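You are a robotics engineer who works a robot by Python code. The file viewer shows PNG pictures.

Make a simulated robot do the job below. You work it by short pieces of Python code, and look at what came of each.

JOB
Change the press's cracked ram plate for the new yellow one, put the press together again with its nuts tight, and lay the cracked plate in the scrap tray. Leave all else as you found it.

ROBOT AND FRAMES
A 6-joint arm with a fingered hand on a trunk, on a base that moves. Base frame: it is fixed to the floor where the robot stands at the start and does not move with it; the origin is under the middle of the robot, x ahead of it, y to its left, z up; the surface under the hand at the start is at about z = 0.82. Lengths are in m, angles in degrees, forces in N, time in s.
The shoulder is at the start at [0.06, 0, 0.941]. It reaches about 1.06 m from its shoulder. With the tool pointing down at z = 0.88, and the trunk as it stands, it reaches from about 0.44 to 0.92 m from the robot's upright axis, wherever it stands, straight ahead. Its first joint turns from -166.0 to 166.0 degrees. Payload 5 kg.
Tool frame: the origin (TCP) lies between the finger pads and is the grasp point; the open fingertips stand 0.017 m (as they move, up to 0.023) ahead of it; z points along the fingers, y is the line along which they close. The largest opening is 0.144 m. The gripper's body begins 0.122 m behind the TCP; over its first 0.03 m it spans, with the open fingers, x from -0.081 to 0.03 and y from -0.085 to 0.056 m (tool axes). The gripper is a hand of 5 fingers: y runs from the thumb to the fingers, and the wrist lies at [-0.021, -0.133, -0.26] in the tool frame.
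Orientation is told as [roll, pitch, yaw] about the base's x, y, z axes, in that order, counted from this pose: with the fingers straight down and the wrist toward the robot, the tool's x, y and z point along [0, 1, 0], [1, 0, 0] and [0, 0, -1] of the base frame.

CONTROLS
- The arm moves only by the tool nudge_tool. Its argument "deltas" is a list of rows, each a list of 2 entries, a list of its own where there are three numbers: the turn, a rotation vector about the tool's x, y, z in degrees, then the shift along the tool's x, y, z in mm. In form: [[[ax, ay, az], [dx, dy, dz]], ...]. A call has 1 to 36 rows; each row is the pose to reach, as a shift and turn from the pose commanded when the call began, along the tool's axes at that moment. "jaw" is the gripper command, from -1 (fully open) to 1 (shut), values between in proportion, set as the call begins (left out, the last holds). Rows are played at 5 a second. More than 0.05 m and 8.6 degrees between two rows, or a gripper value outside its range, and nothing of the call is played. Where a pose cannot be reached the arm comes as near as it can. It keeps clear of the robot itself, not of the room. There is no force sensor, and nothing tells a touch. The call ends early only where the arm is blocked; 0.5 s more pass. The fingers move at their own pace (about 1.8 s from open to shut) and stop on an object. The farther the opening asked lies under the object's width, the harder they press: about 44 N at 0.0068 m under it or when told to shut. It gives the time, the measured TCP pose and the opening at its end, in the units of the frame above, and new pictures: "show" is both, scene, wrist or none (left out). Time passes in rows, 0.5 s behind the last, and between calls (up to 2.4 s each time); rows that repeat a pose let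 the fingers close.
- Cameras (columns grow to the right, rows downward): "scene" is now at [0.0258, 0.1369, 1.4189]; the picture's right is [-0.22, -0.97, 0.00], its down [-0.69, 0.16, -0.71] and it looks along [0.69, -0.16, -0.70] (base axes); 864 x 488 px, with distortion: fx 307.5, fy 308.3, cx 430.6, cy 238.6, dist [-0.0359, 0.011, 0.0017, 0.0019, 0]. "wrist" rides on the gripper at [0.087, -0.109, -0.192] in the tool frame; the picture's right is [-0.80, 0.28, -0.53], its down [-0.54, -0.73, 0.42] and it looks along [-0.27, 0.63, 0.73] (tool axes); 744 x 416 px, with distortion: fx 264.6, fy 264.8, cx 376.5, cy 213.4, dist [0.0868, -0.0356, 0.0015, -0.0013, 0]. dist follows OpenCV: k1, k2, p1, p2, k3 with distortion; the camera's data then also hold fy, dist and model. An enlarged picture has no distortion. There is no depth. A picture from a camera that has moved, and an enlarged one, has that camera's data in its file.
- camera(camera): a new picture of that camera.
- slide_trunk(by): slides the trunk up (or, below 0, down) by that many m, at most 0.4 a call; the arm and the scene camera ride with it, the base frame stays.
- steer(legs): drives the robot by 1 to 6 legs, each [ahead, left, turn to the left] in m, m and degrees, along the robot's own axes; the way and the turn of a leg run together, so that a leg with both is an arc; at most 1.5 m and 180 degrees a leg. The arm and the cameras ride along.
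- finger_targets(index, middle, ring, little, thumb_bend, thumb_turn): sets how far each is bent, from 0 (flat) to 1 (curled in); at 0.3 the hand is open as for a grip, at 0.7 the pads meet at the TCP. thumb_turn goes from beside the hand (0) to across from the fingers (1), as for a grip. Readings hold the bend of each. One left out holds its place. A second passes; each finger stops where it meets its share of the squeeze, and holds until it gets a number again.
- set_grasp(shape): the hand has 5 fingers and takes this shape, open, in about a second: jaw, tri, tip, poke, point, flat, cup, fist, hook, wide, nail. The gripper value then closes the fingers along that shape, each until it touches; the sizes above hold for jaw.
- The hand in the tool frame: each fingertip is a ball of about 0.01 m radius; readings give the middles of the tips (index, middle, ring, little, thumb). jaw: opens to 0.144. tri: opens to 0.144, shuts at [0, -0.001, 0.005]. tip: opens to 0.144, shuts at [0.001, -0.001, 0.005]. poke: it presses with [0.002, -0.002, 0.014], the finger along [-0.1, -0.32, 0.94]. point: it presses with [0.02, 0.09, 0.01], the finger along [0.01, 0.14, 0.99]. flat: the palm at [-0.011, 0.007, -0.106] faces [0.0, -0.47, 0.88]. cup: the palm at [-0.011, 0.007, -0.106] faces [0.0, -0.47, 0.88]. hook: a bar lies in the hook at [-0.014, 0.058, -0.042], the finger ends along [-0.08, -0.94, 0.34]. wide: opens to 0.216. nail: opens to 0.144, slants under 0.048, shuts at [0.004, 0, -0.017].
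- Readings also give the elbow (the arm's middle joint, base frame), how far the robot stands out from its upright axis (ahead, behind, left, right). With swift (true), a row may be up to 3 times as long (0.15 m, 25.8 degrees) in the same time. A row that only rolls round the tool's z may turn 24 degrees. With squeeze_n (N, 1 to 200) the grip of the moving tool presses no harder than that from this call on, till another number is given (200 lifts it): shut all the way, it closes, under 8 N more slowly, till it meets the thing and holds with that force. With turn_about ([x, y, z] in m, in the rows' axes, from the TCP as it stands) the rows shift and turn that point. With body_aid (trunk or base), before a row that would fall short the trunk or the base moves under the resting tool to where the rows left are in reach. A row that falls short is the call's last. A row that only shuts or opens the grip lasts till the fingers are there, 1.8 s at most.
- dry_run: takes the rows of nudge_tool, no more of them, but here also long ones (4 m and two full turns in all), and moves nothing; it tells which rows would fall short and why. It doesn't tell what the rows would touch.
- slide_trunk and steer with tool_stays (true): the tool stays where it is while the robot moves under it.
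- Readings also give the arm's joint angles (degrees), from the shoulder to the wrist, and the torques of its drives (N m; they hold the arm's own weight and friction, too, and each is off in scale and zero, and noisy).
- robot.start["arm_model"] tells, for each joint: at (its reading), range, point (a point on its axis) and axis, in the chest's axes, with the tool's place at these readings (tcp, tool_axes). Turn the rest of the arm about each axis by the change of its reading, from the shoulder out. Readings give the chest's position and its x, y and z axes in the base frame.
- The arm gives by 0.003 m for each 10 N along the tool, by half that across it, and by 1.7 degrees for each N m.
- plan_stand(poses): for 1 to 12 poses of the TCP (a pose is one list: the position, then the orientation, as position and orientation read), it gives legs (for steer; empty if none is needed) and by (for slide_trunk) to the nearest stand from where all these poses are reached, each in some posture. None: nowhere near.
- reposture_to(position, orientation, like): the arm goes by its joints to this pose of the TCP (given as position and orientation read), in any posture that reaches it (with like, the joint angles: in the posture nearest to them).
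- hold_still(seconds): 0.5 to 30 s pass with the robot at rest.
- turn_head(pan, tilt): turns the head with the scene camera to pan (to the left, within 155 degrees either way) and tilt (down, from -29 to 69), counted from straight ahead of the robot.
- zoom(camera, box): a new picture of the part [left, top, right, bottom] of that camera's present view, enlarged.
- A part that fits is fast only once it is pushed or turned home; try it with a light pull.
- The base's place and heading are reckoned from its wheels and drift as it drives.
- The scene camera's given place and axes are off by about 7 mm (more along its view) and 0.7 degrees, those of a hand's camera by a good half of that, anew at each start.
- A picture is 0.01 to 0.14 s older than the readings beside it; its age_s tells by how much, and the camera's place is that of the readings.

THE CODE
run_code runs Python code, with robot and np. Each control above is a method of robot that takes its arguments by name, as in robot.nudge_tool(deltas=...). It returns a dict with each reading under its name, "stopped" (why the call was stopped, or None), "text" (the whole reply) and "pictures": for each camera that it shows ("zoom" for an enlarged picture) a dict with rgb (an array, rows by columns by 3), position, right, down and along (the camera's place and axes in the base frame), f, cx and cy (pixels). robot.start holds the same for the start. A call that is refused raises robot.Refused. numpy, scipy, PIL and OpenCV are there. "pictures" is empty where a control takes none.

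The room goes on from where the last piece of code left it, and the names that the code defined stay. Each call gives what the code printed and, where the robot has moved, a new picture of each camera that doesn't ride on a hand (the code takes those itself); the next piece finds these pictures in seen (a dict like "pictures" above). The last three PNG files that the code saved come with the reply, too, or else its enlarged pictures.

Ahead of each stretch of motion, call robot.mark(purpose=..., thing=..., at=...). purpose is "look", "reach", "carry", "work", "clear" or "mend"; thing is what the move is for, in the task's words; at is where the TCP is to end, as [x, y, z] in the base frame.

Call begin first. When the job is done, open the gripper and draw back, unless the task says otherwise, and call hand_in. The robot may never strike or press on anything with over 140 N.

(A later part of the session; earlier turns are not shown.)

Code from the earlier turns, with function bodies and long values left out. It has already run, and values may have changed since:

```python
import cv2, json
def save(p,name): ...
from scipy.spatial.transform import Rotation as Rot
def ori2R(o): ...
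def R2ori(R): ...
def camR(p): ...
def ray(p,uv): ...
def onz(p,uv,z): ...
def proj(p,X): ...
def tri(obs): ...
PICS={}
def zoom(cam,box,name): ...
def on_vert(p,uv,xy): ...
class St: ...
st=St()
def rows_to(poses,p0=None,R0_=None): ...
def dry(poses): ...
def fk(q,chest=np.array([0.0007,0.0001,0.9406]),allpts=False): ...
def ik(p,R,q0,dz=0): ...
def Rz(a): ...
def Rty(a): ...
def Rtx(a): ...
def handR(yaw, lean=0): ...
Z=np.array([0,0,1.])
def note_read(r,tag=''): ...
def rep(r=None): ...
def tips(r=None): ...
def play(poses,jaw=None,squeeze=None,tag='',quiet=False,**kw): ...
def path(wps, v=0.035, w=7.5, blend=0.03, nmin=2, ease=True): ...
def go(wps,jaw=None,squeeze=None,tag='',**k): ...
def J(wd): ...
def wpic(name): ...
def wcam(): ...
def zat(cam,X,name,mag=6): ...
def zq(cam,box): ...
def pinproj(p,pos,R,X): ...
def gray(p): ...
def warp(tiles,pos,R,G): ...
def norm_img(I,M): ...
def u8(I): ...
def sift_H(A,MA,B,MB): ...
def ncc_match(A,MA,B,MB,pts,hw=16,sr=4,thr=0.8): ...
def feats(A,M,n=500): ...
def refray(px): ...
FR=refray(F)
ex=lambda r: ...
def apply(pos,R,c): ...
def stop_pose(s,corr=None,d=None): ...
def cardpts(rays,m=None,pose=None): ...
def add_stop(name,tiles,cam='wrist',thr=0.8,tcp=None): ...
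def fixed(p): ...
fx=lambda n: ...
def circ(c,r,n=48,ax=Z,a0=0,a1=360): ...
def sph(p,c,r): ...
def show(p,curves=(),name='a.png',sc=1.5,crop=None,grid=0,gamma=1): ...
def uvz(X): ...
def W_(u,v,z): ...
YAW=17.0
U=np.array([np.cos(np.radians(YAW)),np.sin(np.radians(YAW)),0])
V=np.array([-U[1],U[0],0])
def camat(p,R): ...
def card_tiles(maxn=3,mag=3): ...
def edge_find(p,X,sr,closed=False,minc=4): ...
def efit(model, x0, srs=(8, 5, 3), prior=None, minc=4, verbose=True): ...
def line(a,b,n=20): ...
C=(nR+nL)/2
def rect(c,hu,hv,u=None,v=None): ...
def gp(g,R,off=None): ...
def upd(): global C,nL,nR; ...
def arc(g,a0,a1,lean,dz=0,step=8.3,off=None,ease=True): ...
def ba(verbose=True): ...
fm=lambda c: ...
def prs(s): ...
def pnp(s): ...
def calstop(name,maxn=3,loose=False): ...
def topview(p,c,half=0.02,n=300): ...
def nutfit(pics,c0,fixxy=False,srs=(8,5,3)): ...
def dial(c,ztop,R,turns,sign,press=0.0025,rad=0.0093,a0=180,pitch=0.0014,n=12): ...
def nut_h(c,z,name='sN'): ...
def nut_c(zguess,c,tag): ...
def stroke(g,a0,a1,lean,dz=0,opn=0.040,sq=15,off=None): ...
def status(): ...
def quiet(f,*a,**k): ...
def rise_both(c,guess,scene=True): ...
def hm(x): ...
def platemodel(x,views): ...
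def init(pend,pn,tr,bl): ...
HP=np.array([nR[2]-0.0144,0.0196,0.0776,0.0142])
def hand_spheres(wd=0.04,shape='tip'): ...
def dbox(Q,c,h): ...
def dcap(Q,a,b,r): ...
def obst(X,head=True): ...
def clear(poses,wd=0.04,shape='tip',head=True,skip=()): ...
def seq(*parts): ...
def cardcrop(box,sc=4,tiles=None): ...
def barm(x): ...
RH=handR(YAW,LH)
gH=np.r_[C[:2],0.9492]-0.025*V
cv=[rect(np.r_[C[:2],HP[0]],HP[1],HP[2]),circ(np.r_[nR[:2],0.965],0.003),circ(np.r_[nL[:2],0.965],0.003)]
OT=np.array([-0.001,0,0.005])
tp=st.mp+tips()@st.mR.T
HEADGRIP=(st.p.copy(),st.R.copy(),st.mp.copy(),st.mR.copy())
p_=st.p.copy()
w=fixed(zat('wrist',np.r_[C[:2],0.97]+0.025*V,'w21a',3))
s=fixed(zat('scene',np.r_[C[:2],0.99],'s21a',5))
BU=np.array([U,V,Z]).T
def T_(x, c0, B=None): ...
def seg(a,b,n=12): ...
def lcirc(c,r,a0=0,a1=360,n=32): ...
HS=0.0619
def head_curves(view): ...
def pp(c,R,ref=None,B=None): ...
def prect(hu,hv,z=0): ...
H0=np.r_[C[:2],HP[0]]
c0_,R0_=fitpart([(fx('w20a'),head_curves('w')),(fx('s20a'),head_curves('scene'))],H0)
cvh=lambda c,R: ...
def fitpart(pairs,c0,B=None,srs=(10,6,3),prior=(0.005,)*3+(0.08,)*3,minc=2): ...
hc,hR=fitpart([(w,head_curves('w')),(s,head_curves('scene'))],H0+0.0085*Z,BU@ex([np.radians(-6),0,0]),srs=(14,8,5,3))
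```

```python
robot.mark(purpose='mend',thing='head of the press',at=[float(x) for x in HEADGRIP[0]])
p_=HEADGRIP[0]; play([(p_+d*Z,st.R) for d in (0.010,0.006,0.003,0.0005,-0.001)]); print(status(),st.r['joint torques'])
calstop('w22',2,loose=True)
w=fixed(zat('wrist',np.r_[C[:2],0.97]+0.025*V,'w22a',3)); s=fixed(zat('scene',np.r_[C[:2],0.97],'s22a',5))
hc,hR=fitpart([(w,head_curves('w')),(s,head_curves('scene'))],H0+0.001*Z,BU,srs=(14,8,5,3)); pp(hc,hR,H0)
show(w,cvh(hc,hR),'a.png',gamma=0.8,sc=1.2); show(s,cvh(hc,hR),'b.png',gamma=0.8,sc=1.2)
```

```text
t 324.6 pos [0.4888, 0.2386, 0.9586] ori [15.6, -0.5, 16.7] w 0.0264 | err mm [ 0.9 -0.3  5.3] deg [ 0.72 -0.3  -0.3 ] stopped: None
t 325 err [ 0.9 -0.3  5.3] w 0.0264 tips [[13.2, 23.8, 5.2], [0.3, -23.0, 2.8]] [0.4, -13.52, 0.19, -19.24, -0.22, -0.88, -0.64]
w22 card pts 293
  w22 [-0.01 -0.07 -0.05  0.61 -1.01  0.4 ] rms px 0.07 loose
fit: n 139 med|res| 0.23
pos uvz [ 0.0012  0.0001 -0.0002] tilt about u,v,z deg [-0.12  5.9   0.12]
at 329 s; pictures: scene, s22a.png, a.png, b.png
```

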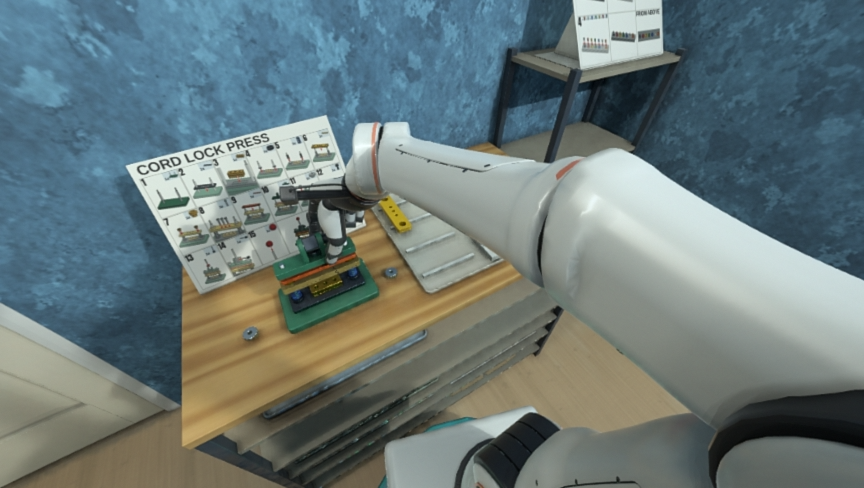

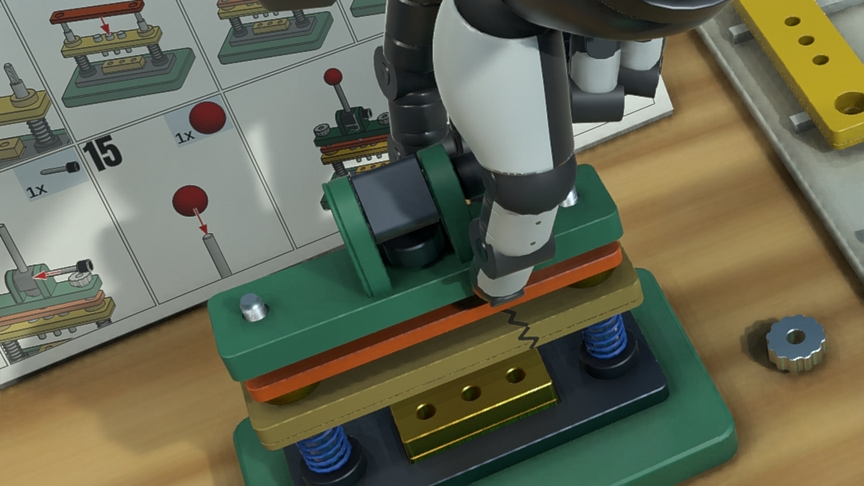

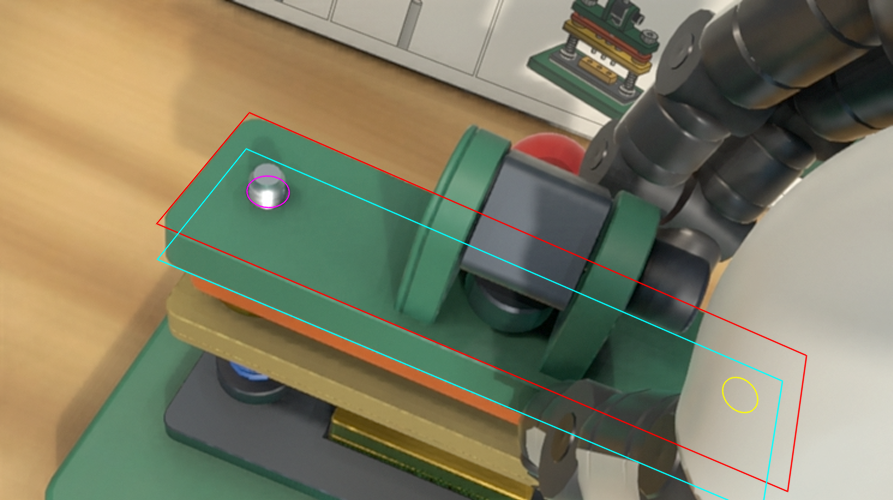

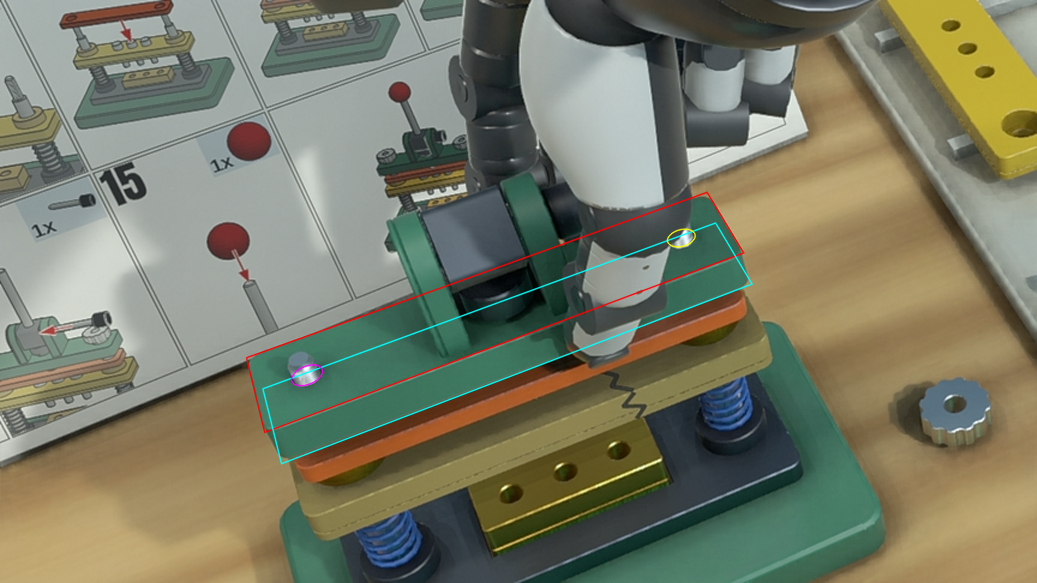

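```python
play([(st.p+0.004*Z,st.R),(st.p+0.004*Z,st.R)],jaw=J(0.050)); print(status())
g0=st.p+st.R@OT
R107=handR(YAW+90,0)
gE=np.r_[C[:2],0.9825]-0.0075*V
wps=[gp(g0-0.014*V+0.002*Z,RH,OT),gp(g0-0.02*V+0.05*Z,RH,OT),gp(gE-0.015*V+0.065*Z,handR(YAW+45,-7),OT),gp(gE+0.05*Z,R107,OT)]
rows=path(wps,v=0.018,blend=0.008); d=dry(rows); print(len(rows),d[:100]); assert d.startswith('every')
play(rows); print(st.r['joint angles'])
wpic('w23'); calstop('w23')
w=fixed(zat('wrist',np.r_[C[:2],0.96]+0.025*U,'w23a',2.6)); s=fixed(zat('scene',np.r_[C[:2],0.97],'s23a',5))
show(w,cvh(H0,BU),'a.png',gamma=0.8,sc=1.4,grid=50); show(s,cvh(H0,BU),'b.png',gamma=0.8,sc=1.2)
```

```text
t 332.3 pos [0.4878, 0.2364, 0.9569] ori [14.9, 0.1, 17.0] w 0.0452 | err mm [-0.1 -2.5 -0.4] deg [-0.12  0.07  0.  ] stopped: None
t 332 err [-0.1 -2.5 -0.4] w 0.0452 tips [[12.1, 33.7, 5.1], [-0.2, -32.8, 3.4]]
18 every row is in reach
fingertips at the last pose, as now bent (base frame): [[0.459, 0.287, 1.031],
t 336.7 pos [0.4815, 0.2542, 1.0377] ori [0.1, -0.1, 107.0] w 0.0495 | err mm [-0.3 -1.4  0.2] deg [0.07 0.12 0.  ] stopped: None
[-15.4, 7.7, 0.0, 86.1, 3.3, 106.7, -127.5]
card not in view
at 337 s; pictures: scene, s23a.png, a.png, b.png
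```

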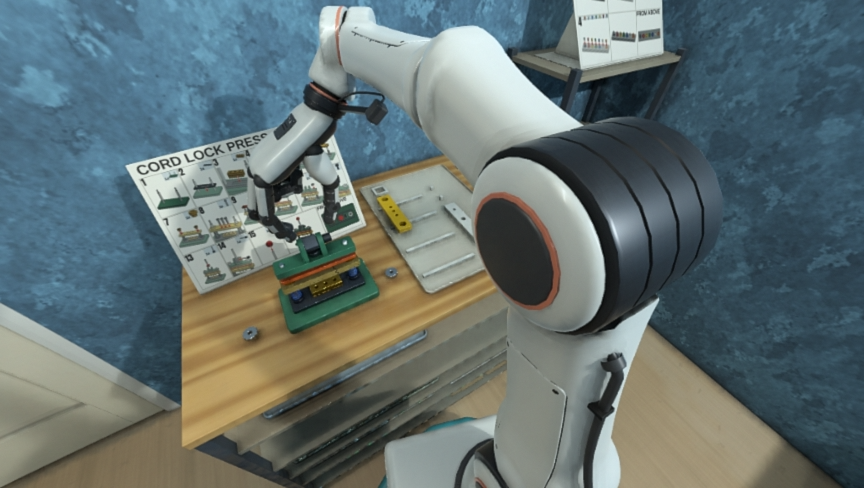

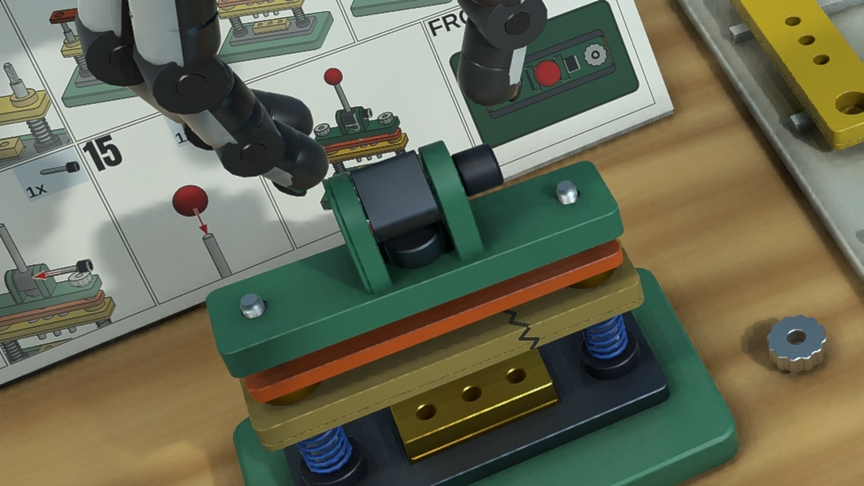

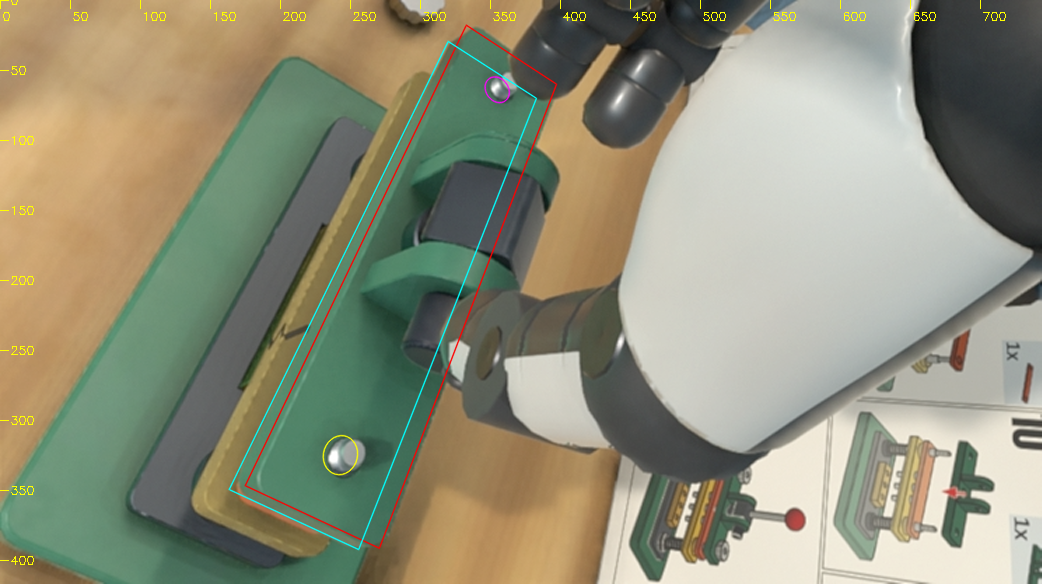

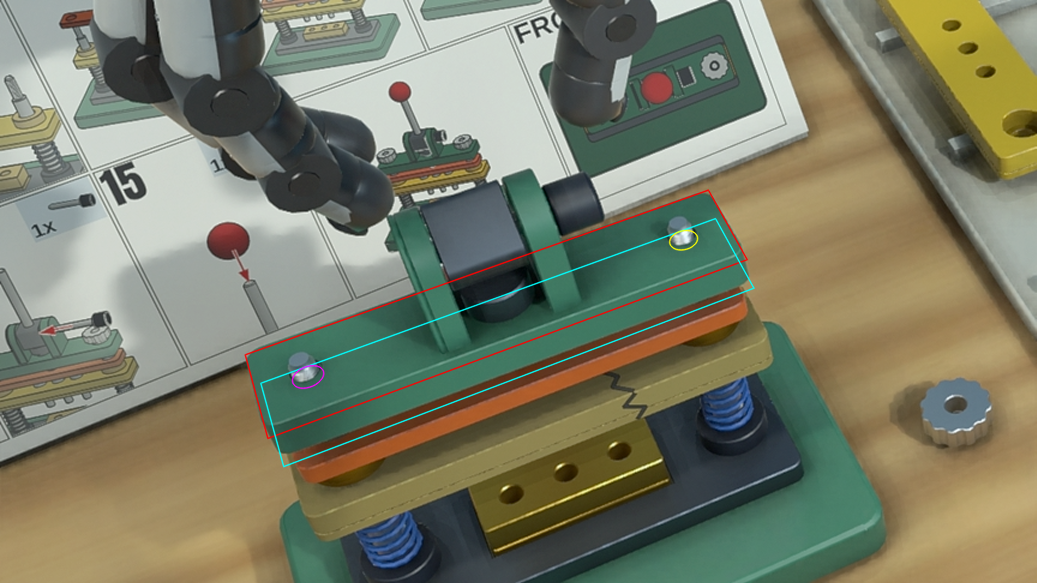

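```python
HANDPOLY=np.array([(335,290),(365,225),(400,170),(440,135),(470,128),(744,200),(744,416),(585,416),(508,292),(415,348),(340,335)],np.float32)
def card_tiles(maxn=3,mag=3):
    c=camat(st.mp,st.mR); uv=pinproj(c,c['position'],camR(c),cardpts(FR))
    ok=(uv[:,0]>5)&(uv[:,0]<739)&(uv[:,1]>5)&(uv[:,1]<411)
    ok&=np.array([cv2.pointPolygonTest(HANDPOLY,(float(a),float(b)),False)<0 for a,b in uv])
    uv=uv[ok]; T=[]; w,h=744/mag,416/mag
    while len(uv)>12 and len(T)<maxn:
        best=max(((x,y) for x in np.linspace(0,744-w,14) for y in np.linspace(0,416-h,10)),key=lambda b:((uv[:,0]>b[0]+8)&(uv[:,0]<b[0]+w-8)&(uv[:,1]>b[1]+8)&(uv[:,1]<b[1]+h-8)).sum())
        T.append(zq('wrist',[best[0],best[1],best[0]+w,best[1]+h]))
        uv=uv[~((uv[:,0]>best[0])&(uv[:,0]<best[0]+w)&(uv[:,1]>best[1])&(uv[:,1]<best[1]+h))]
    return T
calstop('w23'); upd(); H0=np.r_[C[:2],HP[0]]
def head_curves(view):
    hu,hv,th=HP[1:]
    if view=='scene': return [seg([-hu,-0.07,0],[-hu,0.07,0],24),seg([-hu,-0.07,-th],[-hu,0.07,-th],24),seg([hu,0.045,0],[hu,0.07,0]),seg([hu,-0.055,0],[hu,-0.07,0]),seg([-0.013,hv,0],[0.013,hv,0]),seg([-0.013,-hv,0],[0.013,-hv,0])]
    return [seg([-hu,-0.07,0],[-hu,0.07,0],24),seg([-hu,-0.07,-th],[-hu,0.07,-th],24),seg([hu,-0.05,0],[hu,-0.07,0]),seg([-0.013,-hv,0],[0.013,-hv,0]),seg([-0.013,-hv,-th],[0.013,-hv,-th])]
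w=fx('w23a'); s=fx('s23a')
hc,hR=fitpart([(w,head_curves('w')),(s,head_curves('scene'))],H0+0.001*Z,BU@ex([0,0.1,0]),srs=(8,5,3)); pp(hc,hR,H0)
def vcirc(c,r,a0=0,a1=360,n=32):
    t=np.radians(np.linspace(a0,a1,n)); return np.array(c,float)+r*np.c_[np.cos(t),0*t,np.sin(t)]
PZ=0.0265
def ear(v,r=0.017): return np.vstack([[r,v,0],vcirc([0,v,PZ],r,0,180),[-r,v,0]])
cvs=lambda c,R:[c+k@R.T for k in (prect(HP[1],HP[2]),ear(0.0225),ear(-0.0225),vcirc([0,-0.0383,PZ],0.0085))]
show(w,cvs(hc,hR),'a.png',gamma=0.8,sc=2.2,crop=(150,0,520,420)); show(s,cvs(hc,hR),'b.png',gamma=0.8,sc=2.2,crop=(200,120,640,400)); show(fx('w16a'),cvs(H0,BU),'c.png',gamma=0.8,sc=1.2)
```

```text
w23 card pts 79
scene [ 0.13  0.28 -0.15 -0.16  6.49 21.51] sd [0.07 0.08 0.05 1.05 1.1  1.16]
wrist [ 0.16  0.25 -0.16  2.55  5.42 -1.39] sd [0.04 0.04 0.04 0.29 0.32 0.59]
  w22 [-0.01 -0.05 -0.05  0.6  -0.96  0.3 ] rms px 0.07 loose
  w23 [ 0.04 -0.03  0.01 -0.04  0.02  0.32] rms px 0.07 
nR [0.4988 0.2038 0.9704] nL [0.4626 0.3222 0.9702] 0.12379315249436998 17.020368881505313
fit: n 185 med|res| 0.18
pos uvz [ 0.0006 -0.0001  0.0023] tilt about u,v,z deg [0.52 5.97 0.23]
at 337 s; pictures: a.png, b.png, c.png
```

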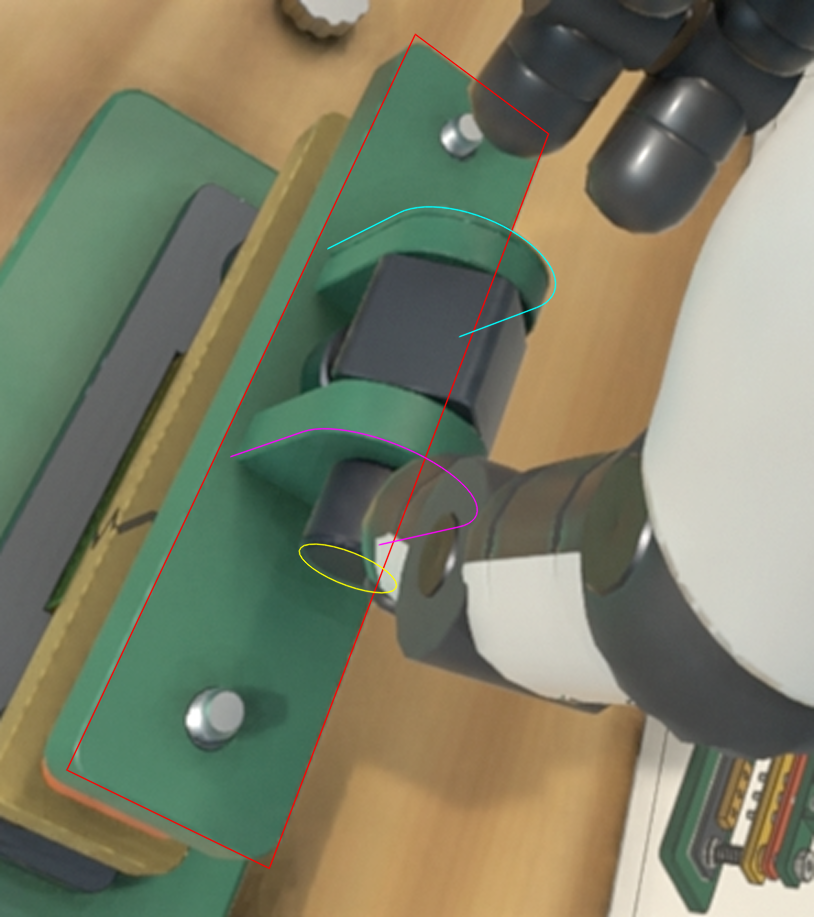

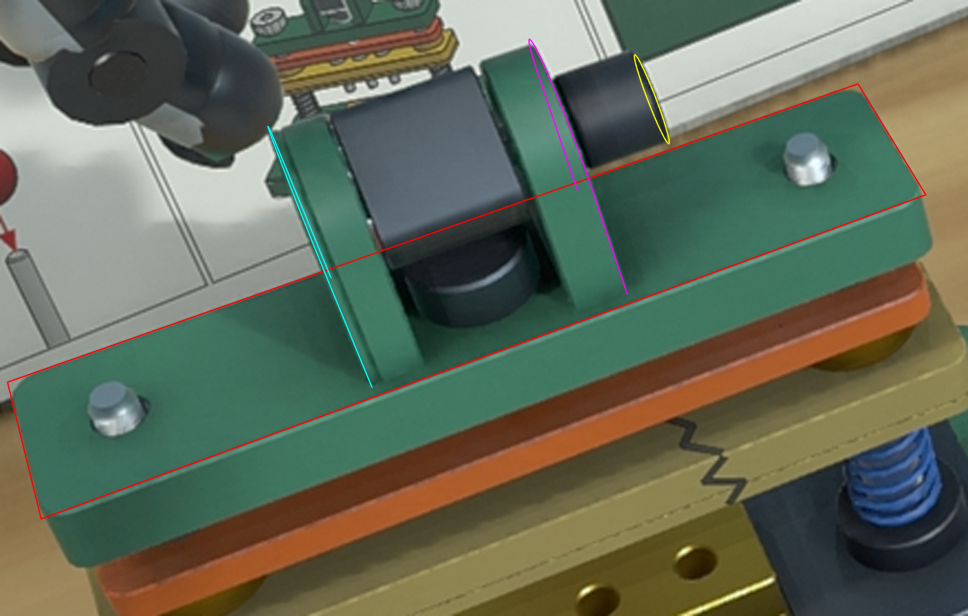

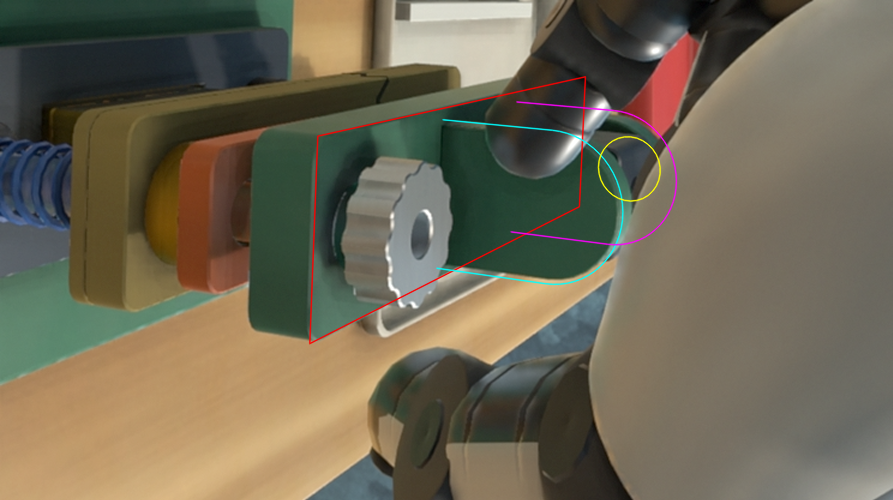

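```python
Rg=hR@BU.T@R107; gE=hc+hR@np.array([-0.0003,-0.008,PZ-0.0008]); OT=np.array([0,0,0.005])
robot.mark(purpose='reach',thing='head of the press',at=[float(x) for x in gp(gE,Rg,OT)[0]])
play([(st.p,st.R)]+path([gp(gE+0.03*Z,Rg,OT),gp(gE,Rg,OT)],v=0.012,blend=0.01),jaw=J(0.074))
loc=lambda X,c,R:((X-c)@R*1000).round(1).tolist()
tp=st.mp+tips()@st.mR.T; print(loc(tp[[0,1,4]],hc,hR))
play([(st.p,st.R)],jaw=1,squeeze=44)
tp=st.mp+tips()@st.mR.T; print(loc(tp[[0,1,4]],hc,hR))
calstop('w24',2,loose=True)
w=fixed(zat('wrist',np.r_[C[:2],0.96]-0.01*V,'w24a',2.4)); s=fixed(zat('scene',np.r_[C[:2],0.97],'s24a',5))
hc,hR=fitpart([(w,head_curves('w')),(s,head_curves('scene'))],hc,hR,srs=(8,5,3)); pp(hc,hR,H0)
show(w,cvh(hc,hR),'a.png',gamma=0.8,sc=1.2)
```

```text
t 339.2 pos [0.4867, 0.2553, 0.9889] ori [5.9, -0.5, 107.3] w 0.0719 | err mm [ 0.2 -0.8  0. ] deg [-0.   -0.08  0.09] stopped: None
[[-12.0, 37.8, 24.7], [12.5, 37.9, 24.3], [-0.3, -57.0, 25.5]]
t 344.3 pos [0.4875, 0.2556, 0.9875] ori [5.9, -0.4, 107.3] w 0.0429 | err mm [ 1.  -0.5 -1.4] deg [-0.1  -0.11  0.09] stopped: None
[[-11.7, 26.4, 23.6], [12.7, 26.3, 22.8], [1.2, -43.6, 25.8]]
w24 card pts 58
  w24 [-0.02  0.03  0.07 -0.82  0.74 -0.55] rms px 0.07 loose
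fit: n 181 med|res| 0.25
pos uvz [-0.0002 -0.0003  0.001 ] tilt about u,v,z deg [0.46 5.23 0.38]
at 347 s; pictures: scene, w24a.png, s24a.png, a.png
```

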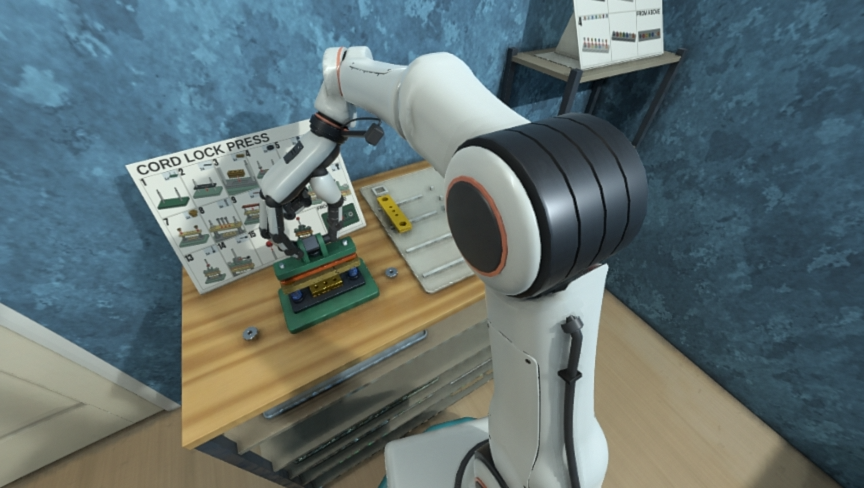

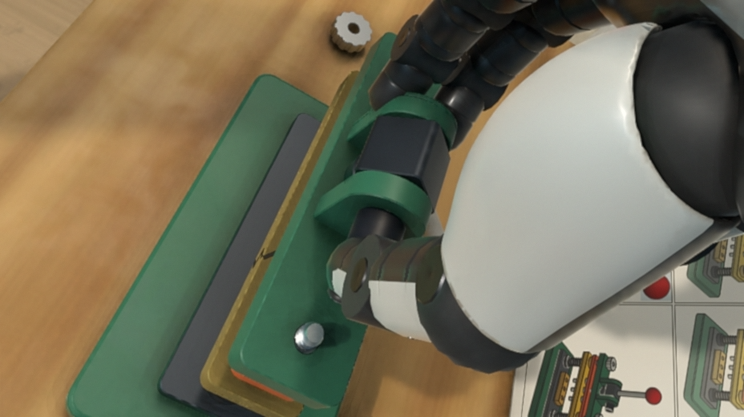

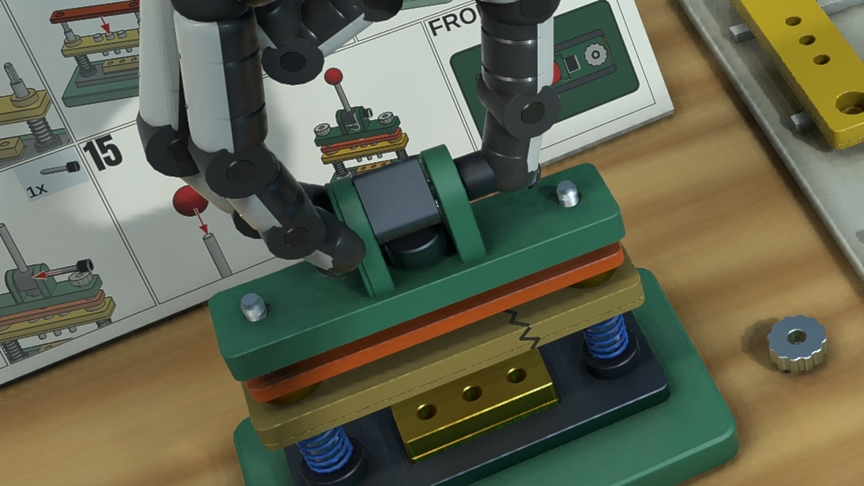

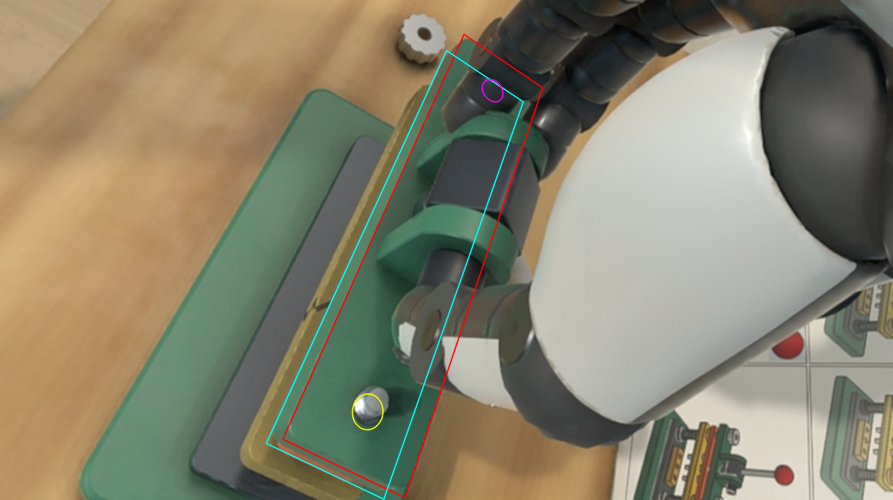

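```python
def hold(c,R): st.oc=st.mR.T@(c-st.mp); st.oR=st.mR.T@R
def hp(c,R):
    Rt=R@st.oR.T; return (np.array(c)-Rt@st.oc,Rt)
def held(): return st.mp+st.mR@st.oc, st.mR@st.oR
hold(hc,hR)
robot.mark(purpose='carry',thing='head of the press',at=[float(x) for x in hp(W_(0.5893,-0.2868,0.8527),Rz(-35)@BU)[0]])
tl=lambda a:BU@ex([0,np.radians(a),0])
play([hp(H0+0.003*Z,tl(3)),hp(H0+0.005*Z,tl(0)),hp(H0+0.008*Z,tl(-1)),hp(H0+0.012*Z,tl(-1))]); print(status(),st.r['joint torques'])
def look_head(tag,sc=True,loose=True):
    quiet(calstop,'w'+tag,2,loose=loose); c,R=held()
    w=fixed(zat('wrist',c-0.01*R[:,1],'w'+tag+'a',2.4)); prs_=[(w,head_curves('w'))]; s=None
    if sc: s=fixed(zat('scene',c+0.01*Z,'s'+tag+'a',5)); prs_.append((s,head_curves('scene')))
    c,R=fitpart(prs_,c,R,srs=(14,8,5,3)); return c,R,w,s
hc,hR,w,s=look_head('25'); pp(hc,hR,H0)
show(w,cvh(hc,hR),'a.png',gamma=0.8,sc=1.2); show(s,cvh(hc,hR),'b.png',gamma=0.8,sc=1.2)
```

```text
t 348.8 pos [0.485, 0.2553, 0.9951] ori [-0.1, 0.1, 107.0] w 0.0421 | err mm [ 0.7  0.1 -3.8] deg [-0.1   0.21  0.06] stopped: None
t 349 err [ 0.7  0.1 -3.8] w 0.0421 tips [[14.0, 34.1, 5.8], [-0.5, -34.8, 3.7]] [0.2, -36.25, 0.31, -29.2, 4.58, 1.69, 0.14]
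fit: n 183 med|res| 0.18
pos uvz [0.0002 0.     0.0069] tilt about u,v,z deg [-0.17  0.77 -0.35]
at 352 s; pictures: scene, s25a.png, a.png, b.png
```

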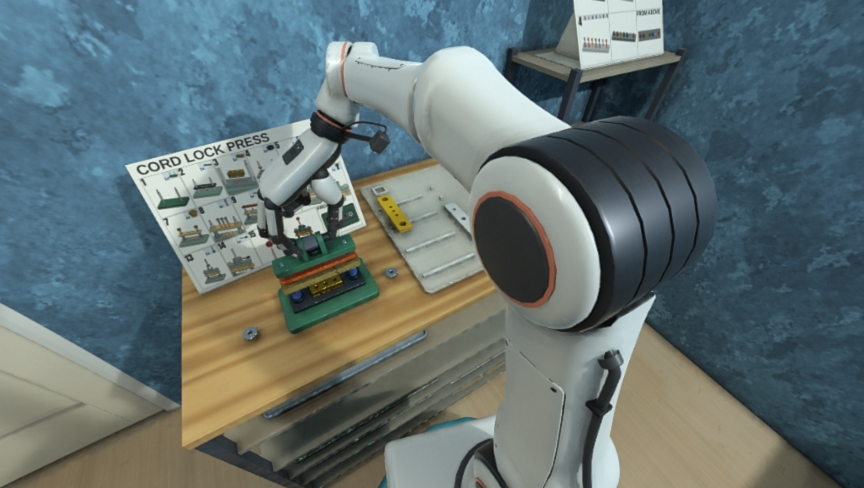

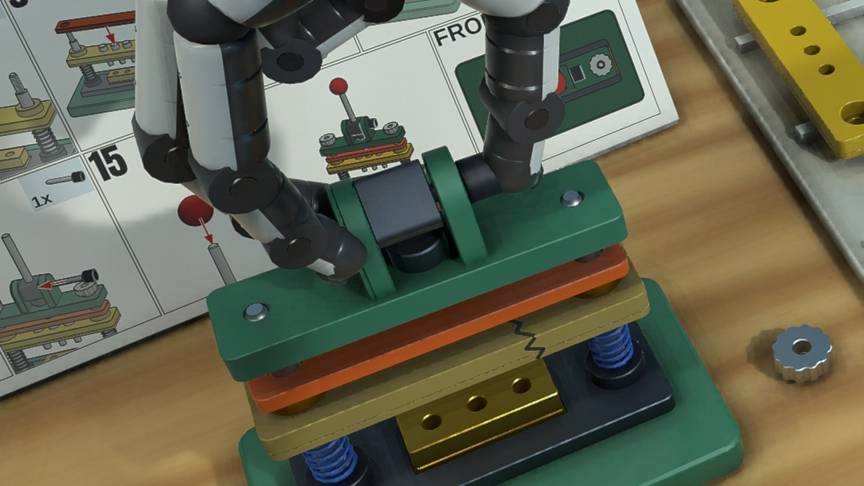

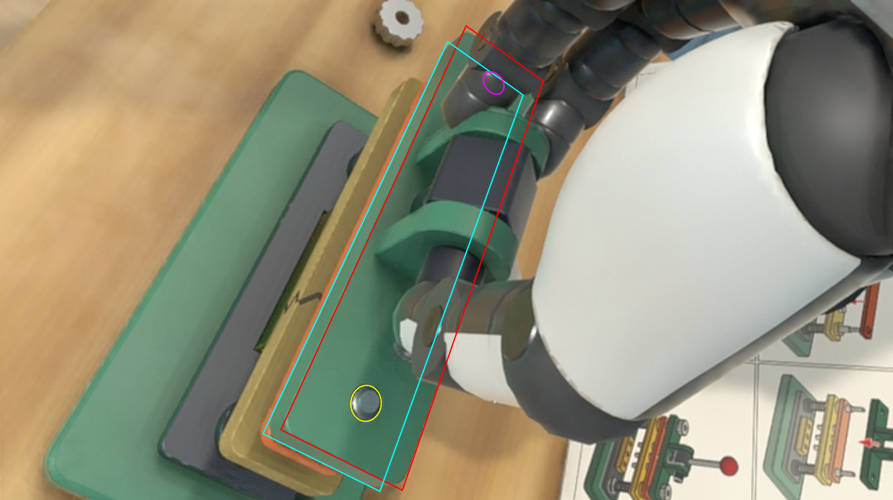

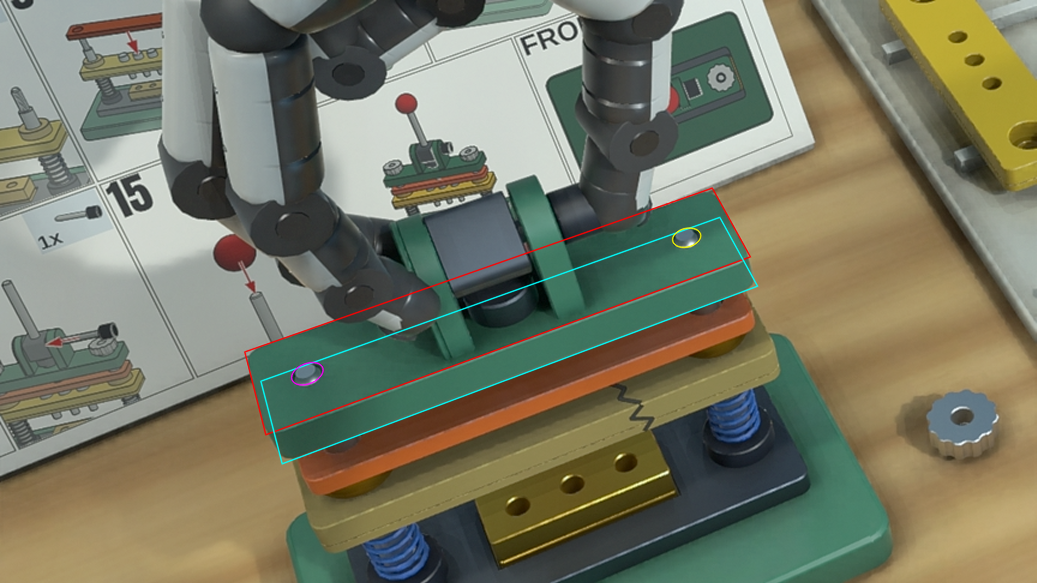

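```python
tp=st.mp+tips()@st.mR.T; print(loc(tp[[0,1,4]],hc,hR)); print(st.r['bend'])
w=fixed(zat('wrist',hc+hR@np.array([0,0.02,PZ]),'w25b',6)); s=fixed(zat('scene',hc+hR@np.array([0,0.02,PZ]),'s25b',6))
cv=lambda p:[hc+ear(0.0215,0.016)@hR.T,sph(p,tp[0],0.01),sph(p,tp[1],0.01)]
show(w,cv(w),'a.png',gamma=0.6,sc=1.3); show(s,cv(s),'b.png',gamma=0.6,sc=2.2,crop=(280,100,700,380))
```

```text
[[-12.8, 25.3, 26.1], [14.9, 25.5, 26.1], [2.1, -43.5, 28.3]]
[0.56, 0.56, 1.0, 1.0, 0.57, 1.0]
at 355 s; pictures: s25b.png, a.png, b.png
```

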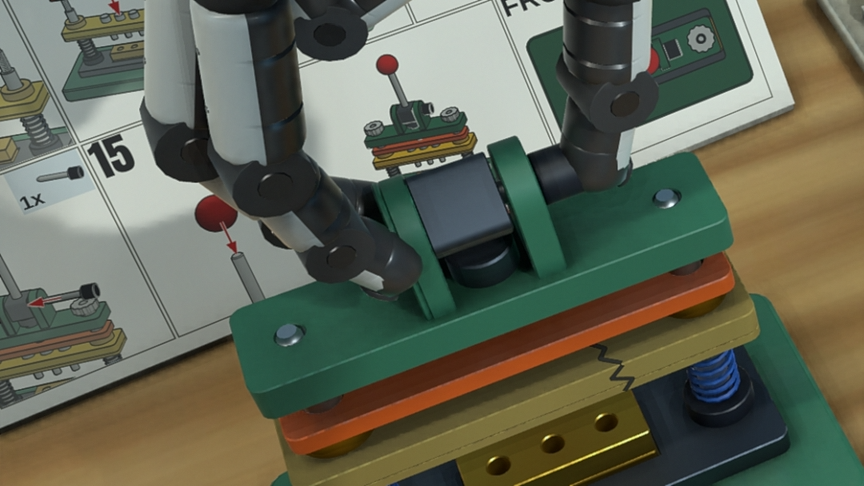

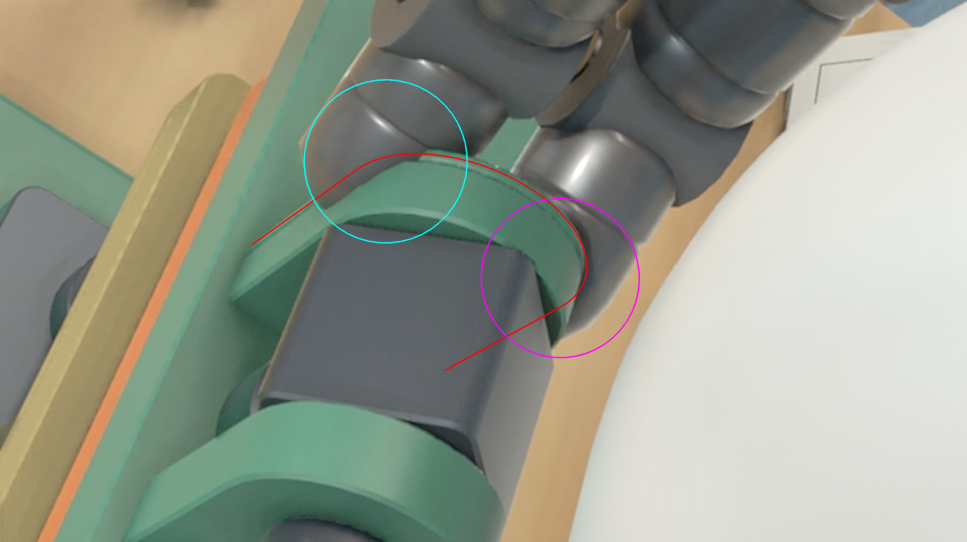

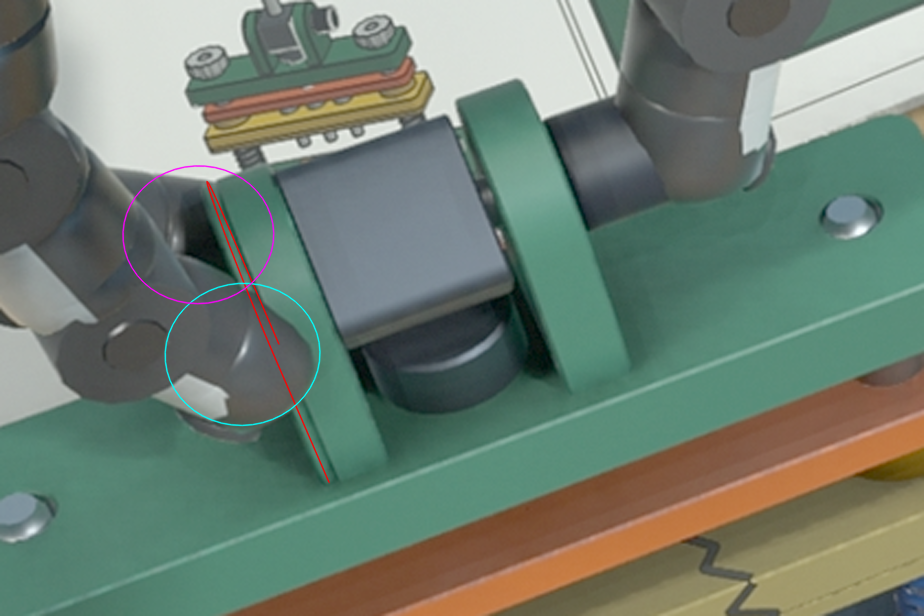

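```python
hold(hc,hR); SAG=np.array([0,0,0.0035])
play([hp(H0+d*Z+SAG,tl(0)) for d in (0.011,0.016,0.022,0.030,0.038,0.043)],squeeze=32); print(status(),st.r['joint torques'])
hc,hR,w,s=look_head('26'); pp(hc,hR,H0); tp=st.mp+tips()@st.mR.T; print(loc(tp[[0,1,4]],hc,hR))
show(w,cvh(hc,hR),'a.png',gamma=0.8,sc=1.2); show(s,cvh(hc,hR),'b.png',gamma=0.8,sc=1.2)
```

```text
t 359.5 pos [0.4855, 0.2552, 1.0293] ori [-0.7, 0.0, 107.6] w 0.0428 | err mm [ 1.   0.2 -5.4] deg [-0.12  0.15  0.25] stopped: None
t 360 err [ 1.   0.2 -5.4] w 0.0428 tips [[12.2, 34.5, 5.6], [1.4, -34.8, 5.0]] [0.31, -36.26, 0.28, -28.41, 5.12, 1.66, 0.14]
fit: n 183 med|res| 0.28
pos uvz [ 0.0018 -0.0016  0.0409] tilt about u,v,z deg [ 0.02 -0.41 -0.  ]
[[-11.8, 27.1, 26.7], [13.4, 26.6, 26.1], [-0.3, -42.1, 27.3]]
at 363 s; pictures: scene, s26a.png, a.png, b.png
```

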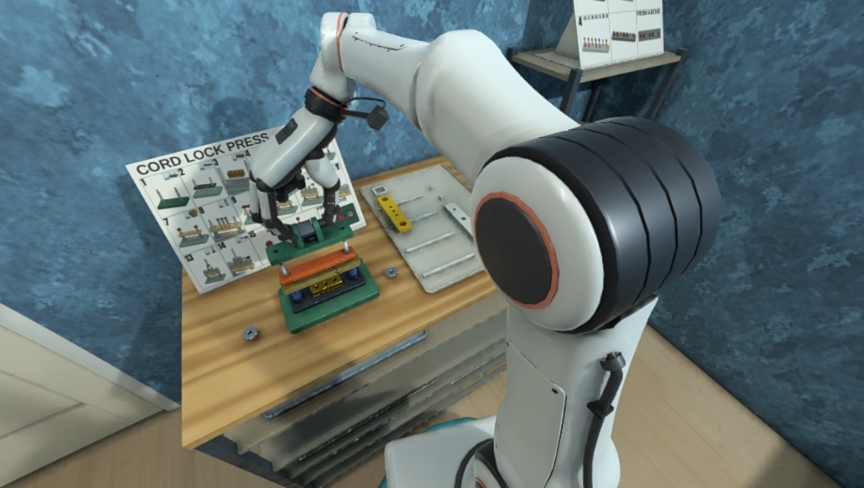

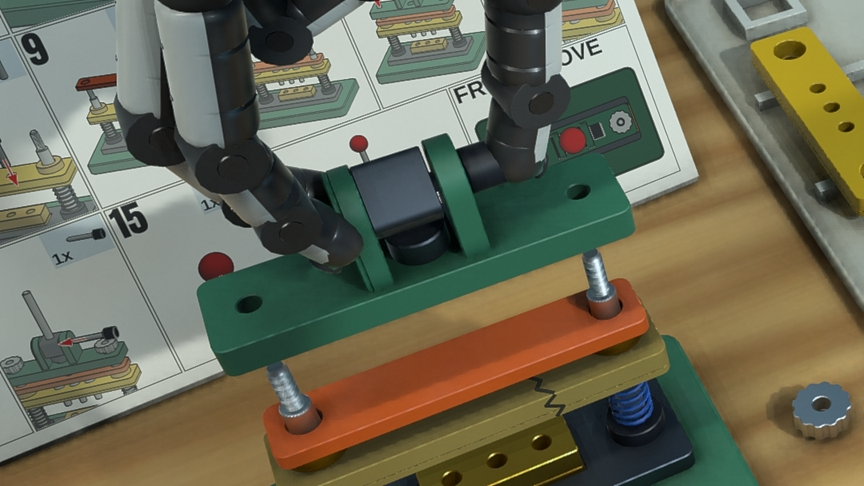

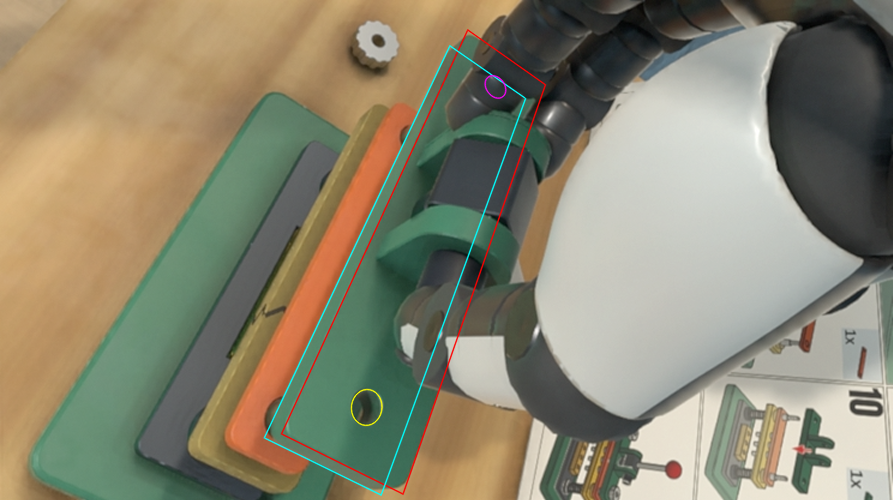

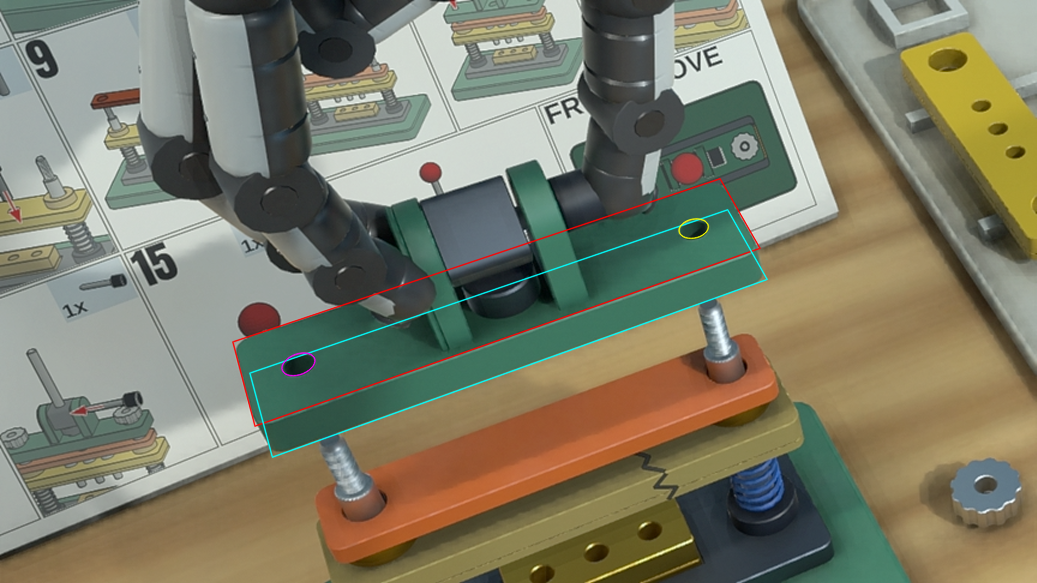

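```python
s=fx('s16near'); print('rim',uvz(onz(s,(760,92),0.831)),uvz(onz(s,(660,8),0.831)))
hold(hc,hR); SAG=np.array([0,0,0.0045])
BH=W_(0.5893,-0.2868,0.8390); RB=Rz(-40)@BU; ld=RB[:,0]
pre=BH+(0.0142+0.033)*Z+0.008*ld
wps=[hp(hc+0.012*Z-0.03*V+SAG,BU),hp(W_(0.56,-0.08,1.0),Rz(-18)@BU),hp(pre+0.06*Z+0.02*V,RB),hp(pre+SAG,RB)]
rows=path(wps,v=0.025,w=6,blend=0.03); d=dry(rows+[hp(BH+0.01*Z,RB)]); print(len(rows),d[:100]); assert d.startswith('every')
play(rows); print(status())
wpic('w27'); c,R=held(); w=fixed(zat('wrist',c-0.02*R[:,1]-0.02*Z,'w27a',2.2)); s=fixed(zat('scene',c,'s27a',5))
holes=[circ(W_(u,v,0.839),r) for u,v,r in ((0.5893,-0.2868,0.0066),(0.5407,-0.2857,0.0052),(0.4986,-0.2851,0.0052))]
show(w,cvh(c,R)[:2]+holes,'a.png',gamma=0.8,sc=1.4); show(s,cvh(c,R)[:2]+holes,'b.png',gamma=0.8,sc=1.2)
```

```text
rim [ 0.4858 -0.3929  0.831 ] [ 0.5575 -0.3909  0.831 ]
21 every row is in reach
fingertips at the last pose, as now bent (base frame): [[0.647, -0.074, 0.875]
t 369.6 pos [0.6525, -0.1118, 0.9171] ori [-0.2, 0.2, 67.7] w 0.0422 | err mm [-0.1  0.3 -5.9] deg [-0.13  0.15  0.1 ] stopped: None
t 370 err [-0.1  0.3 -5.9] w 0.0422 tips [[12.0, 33.7, 5.9], [-0.3, -35.0, 5.4]]
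at 371 s; pictures: scene, s27a.png, a.png, b.png
```

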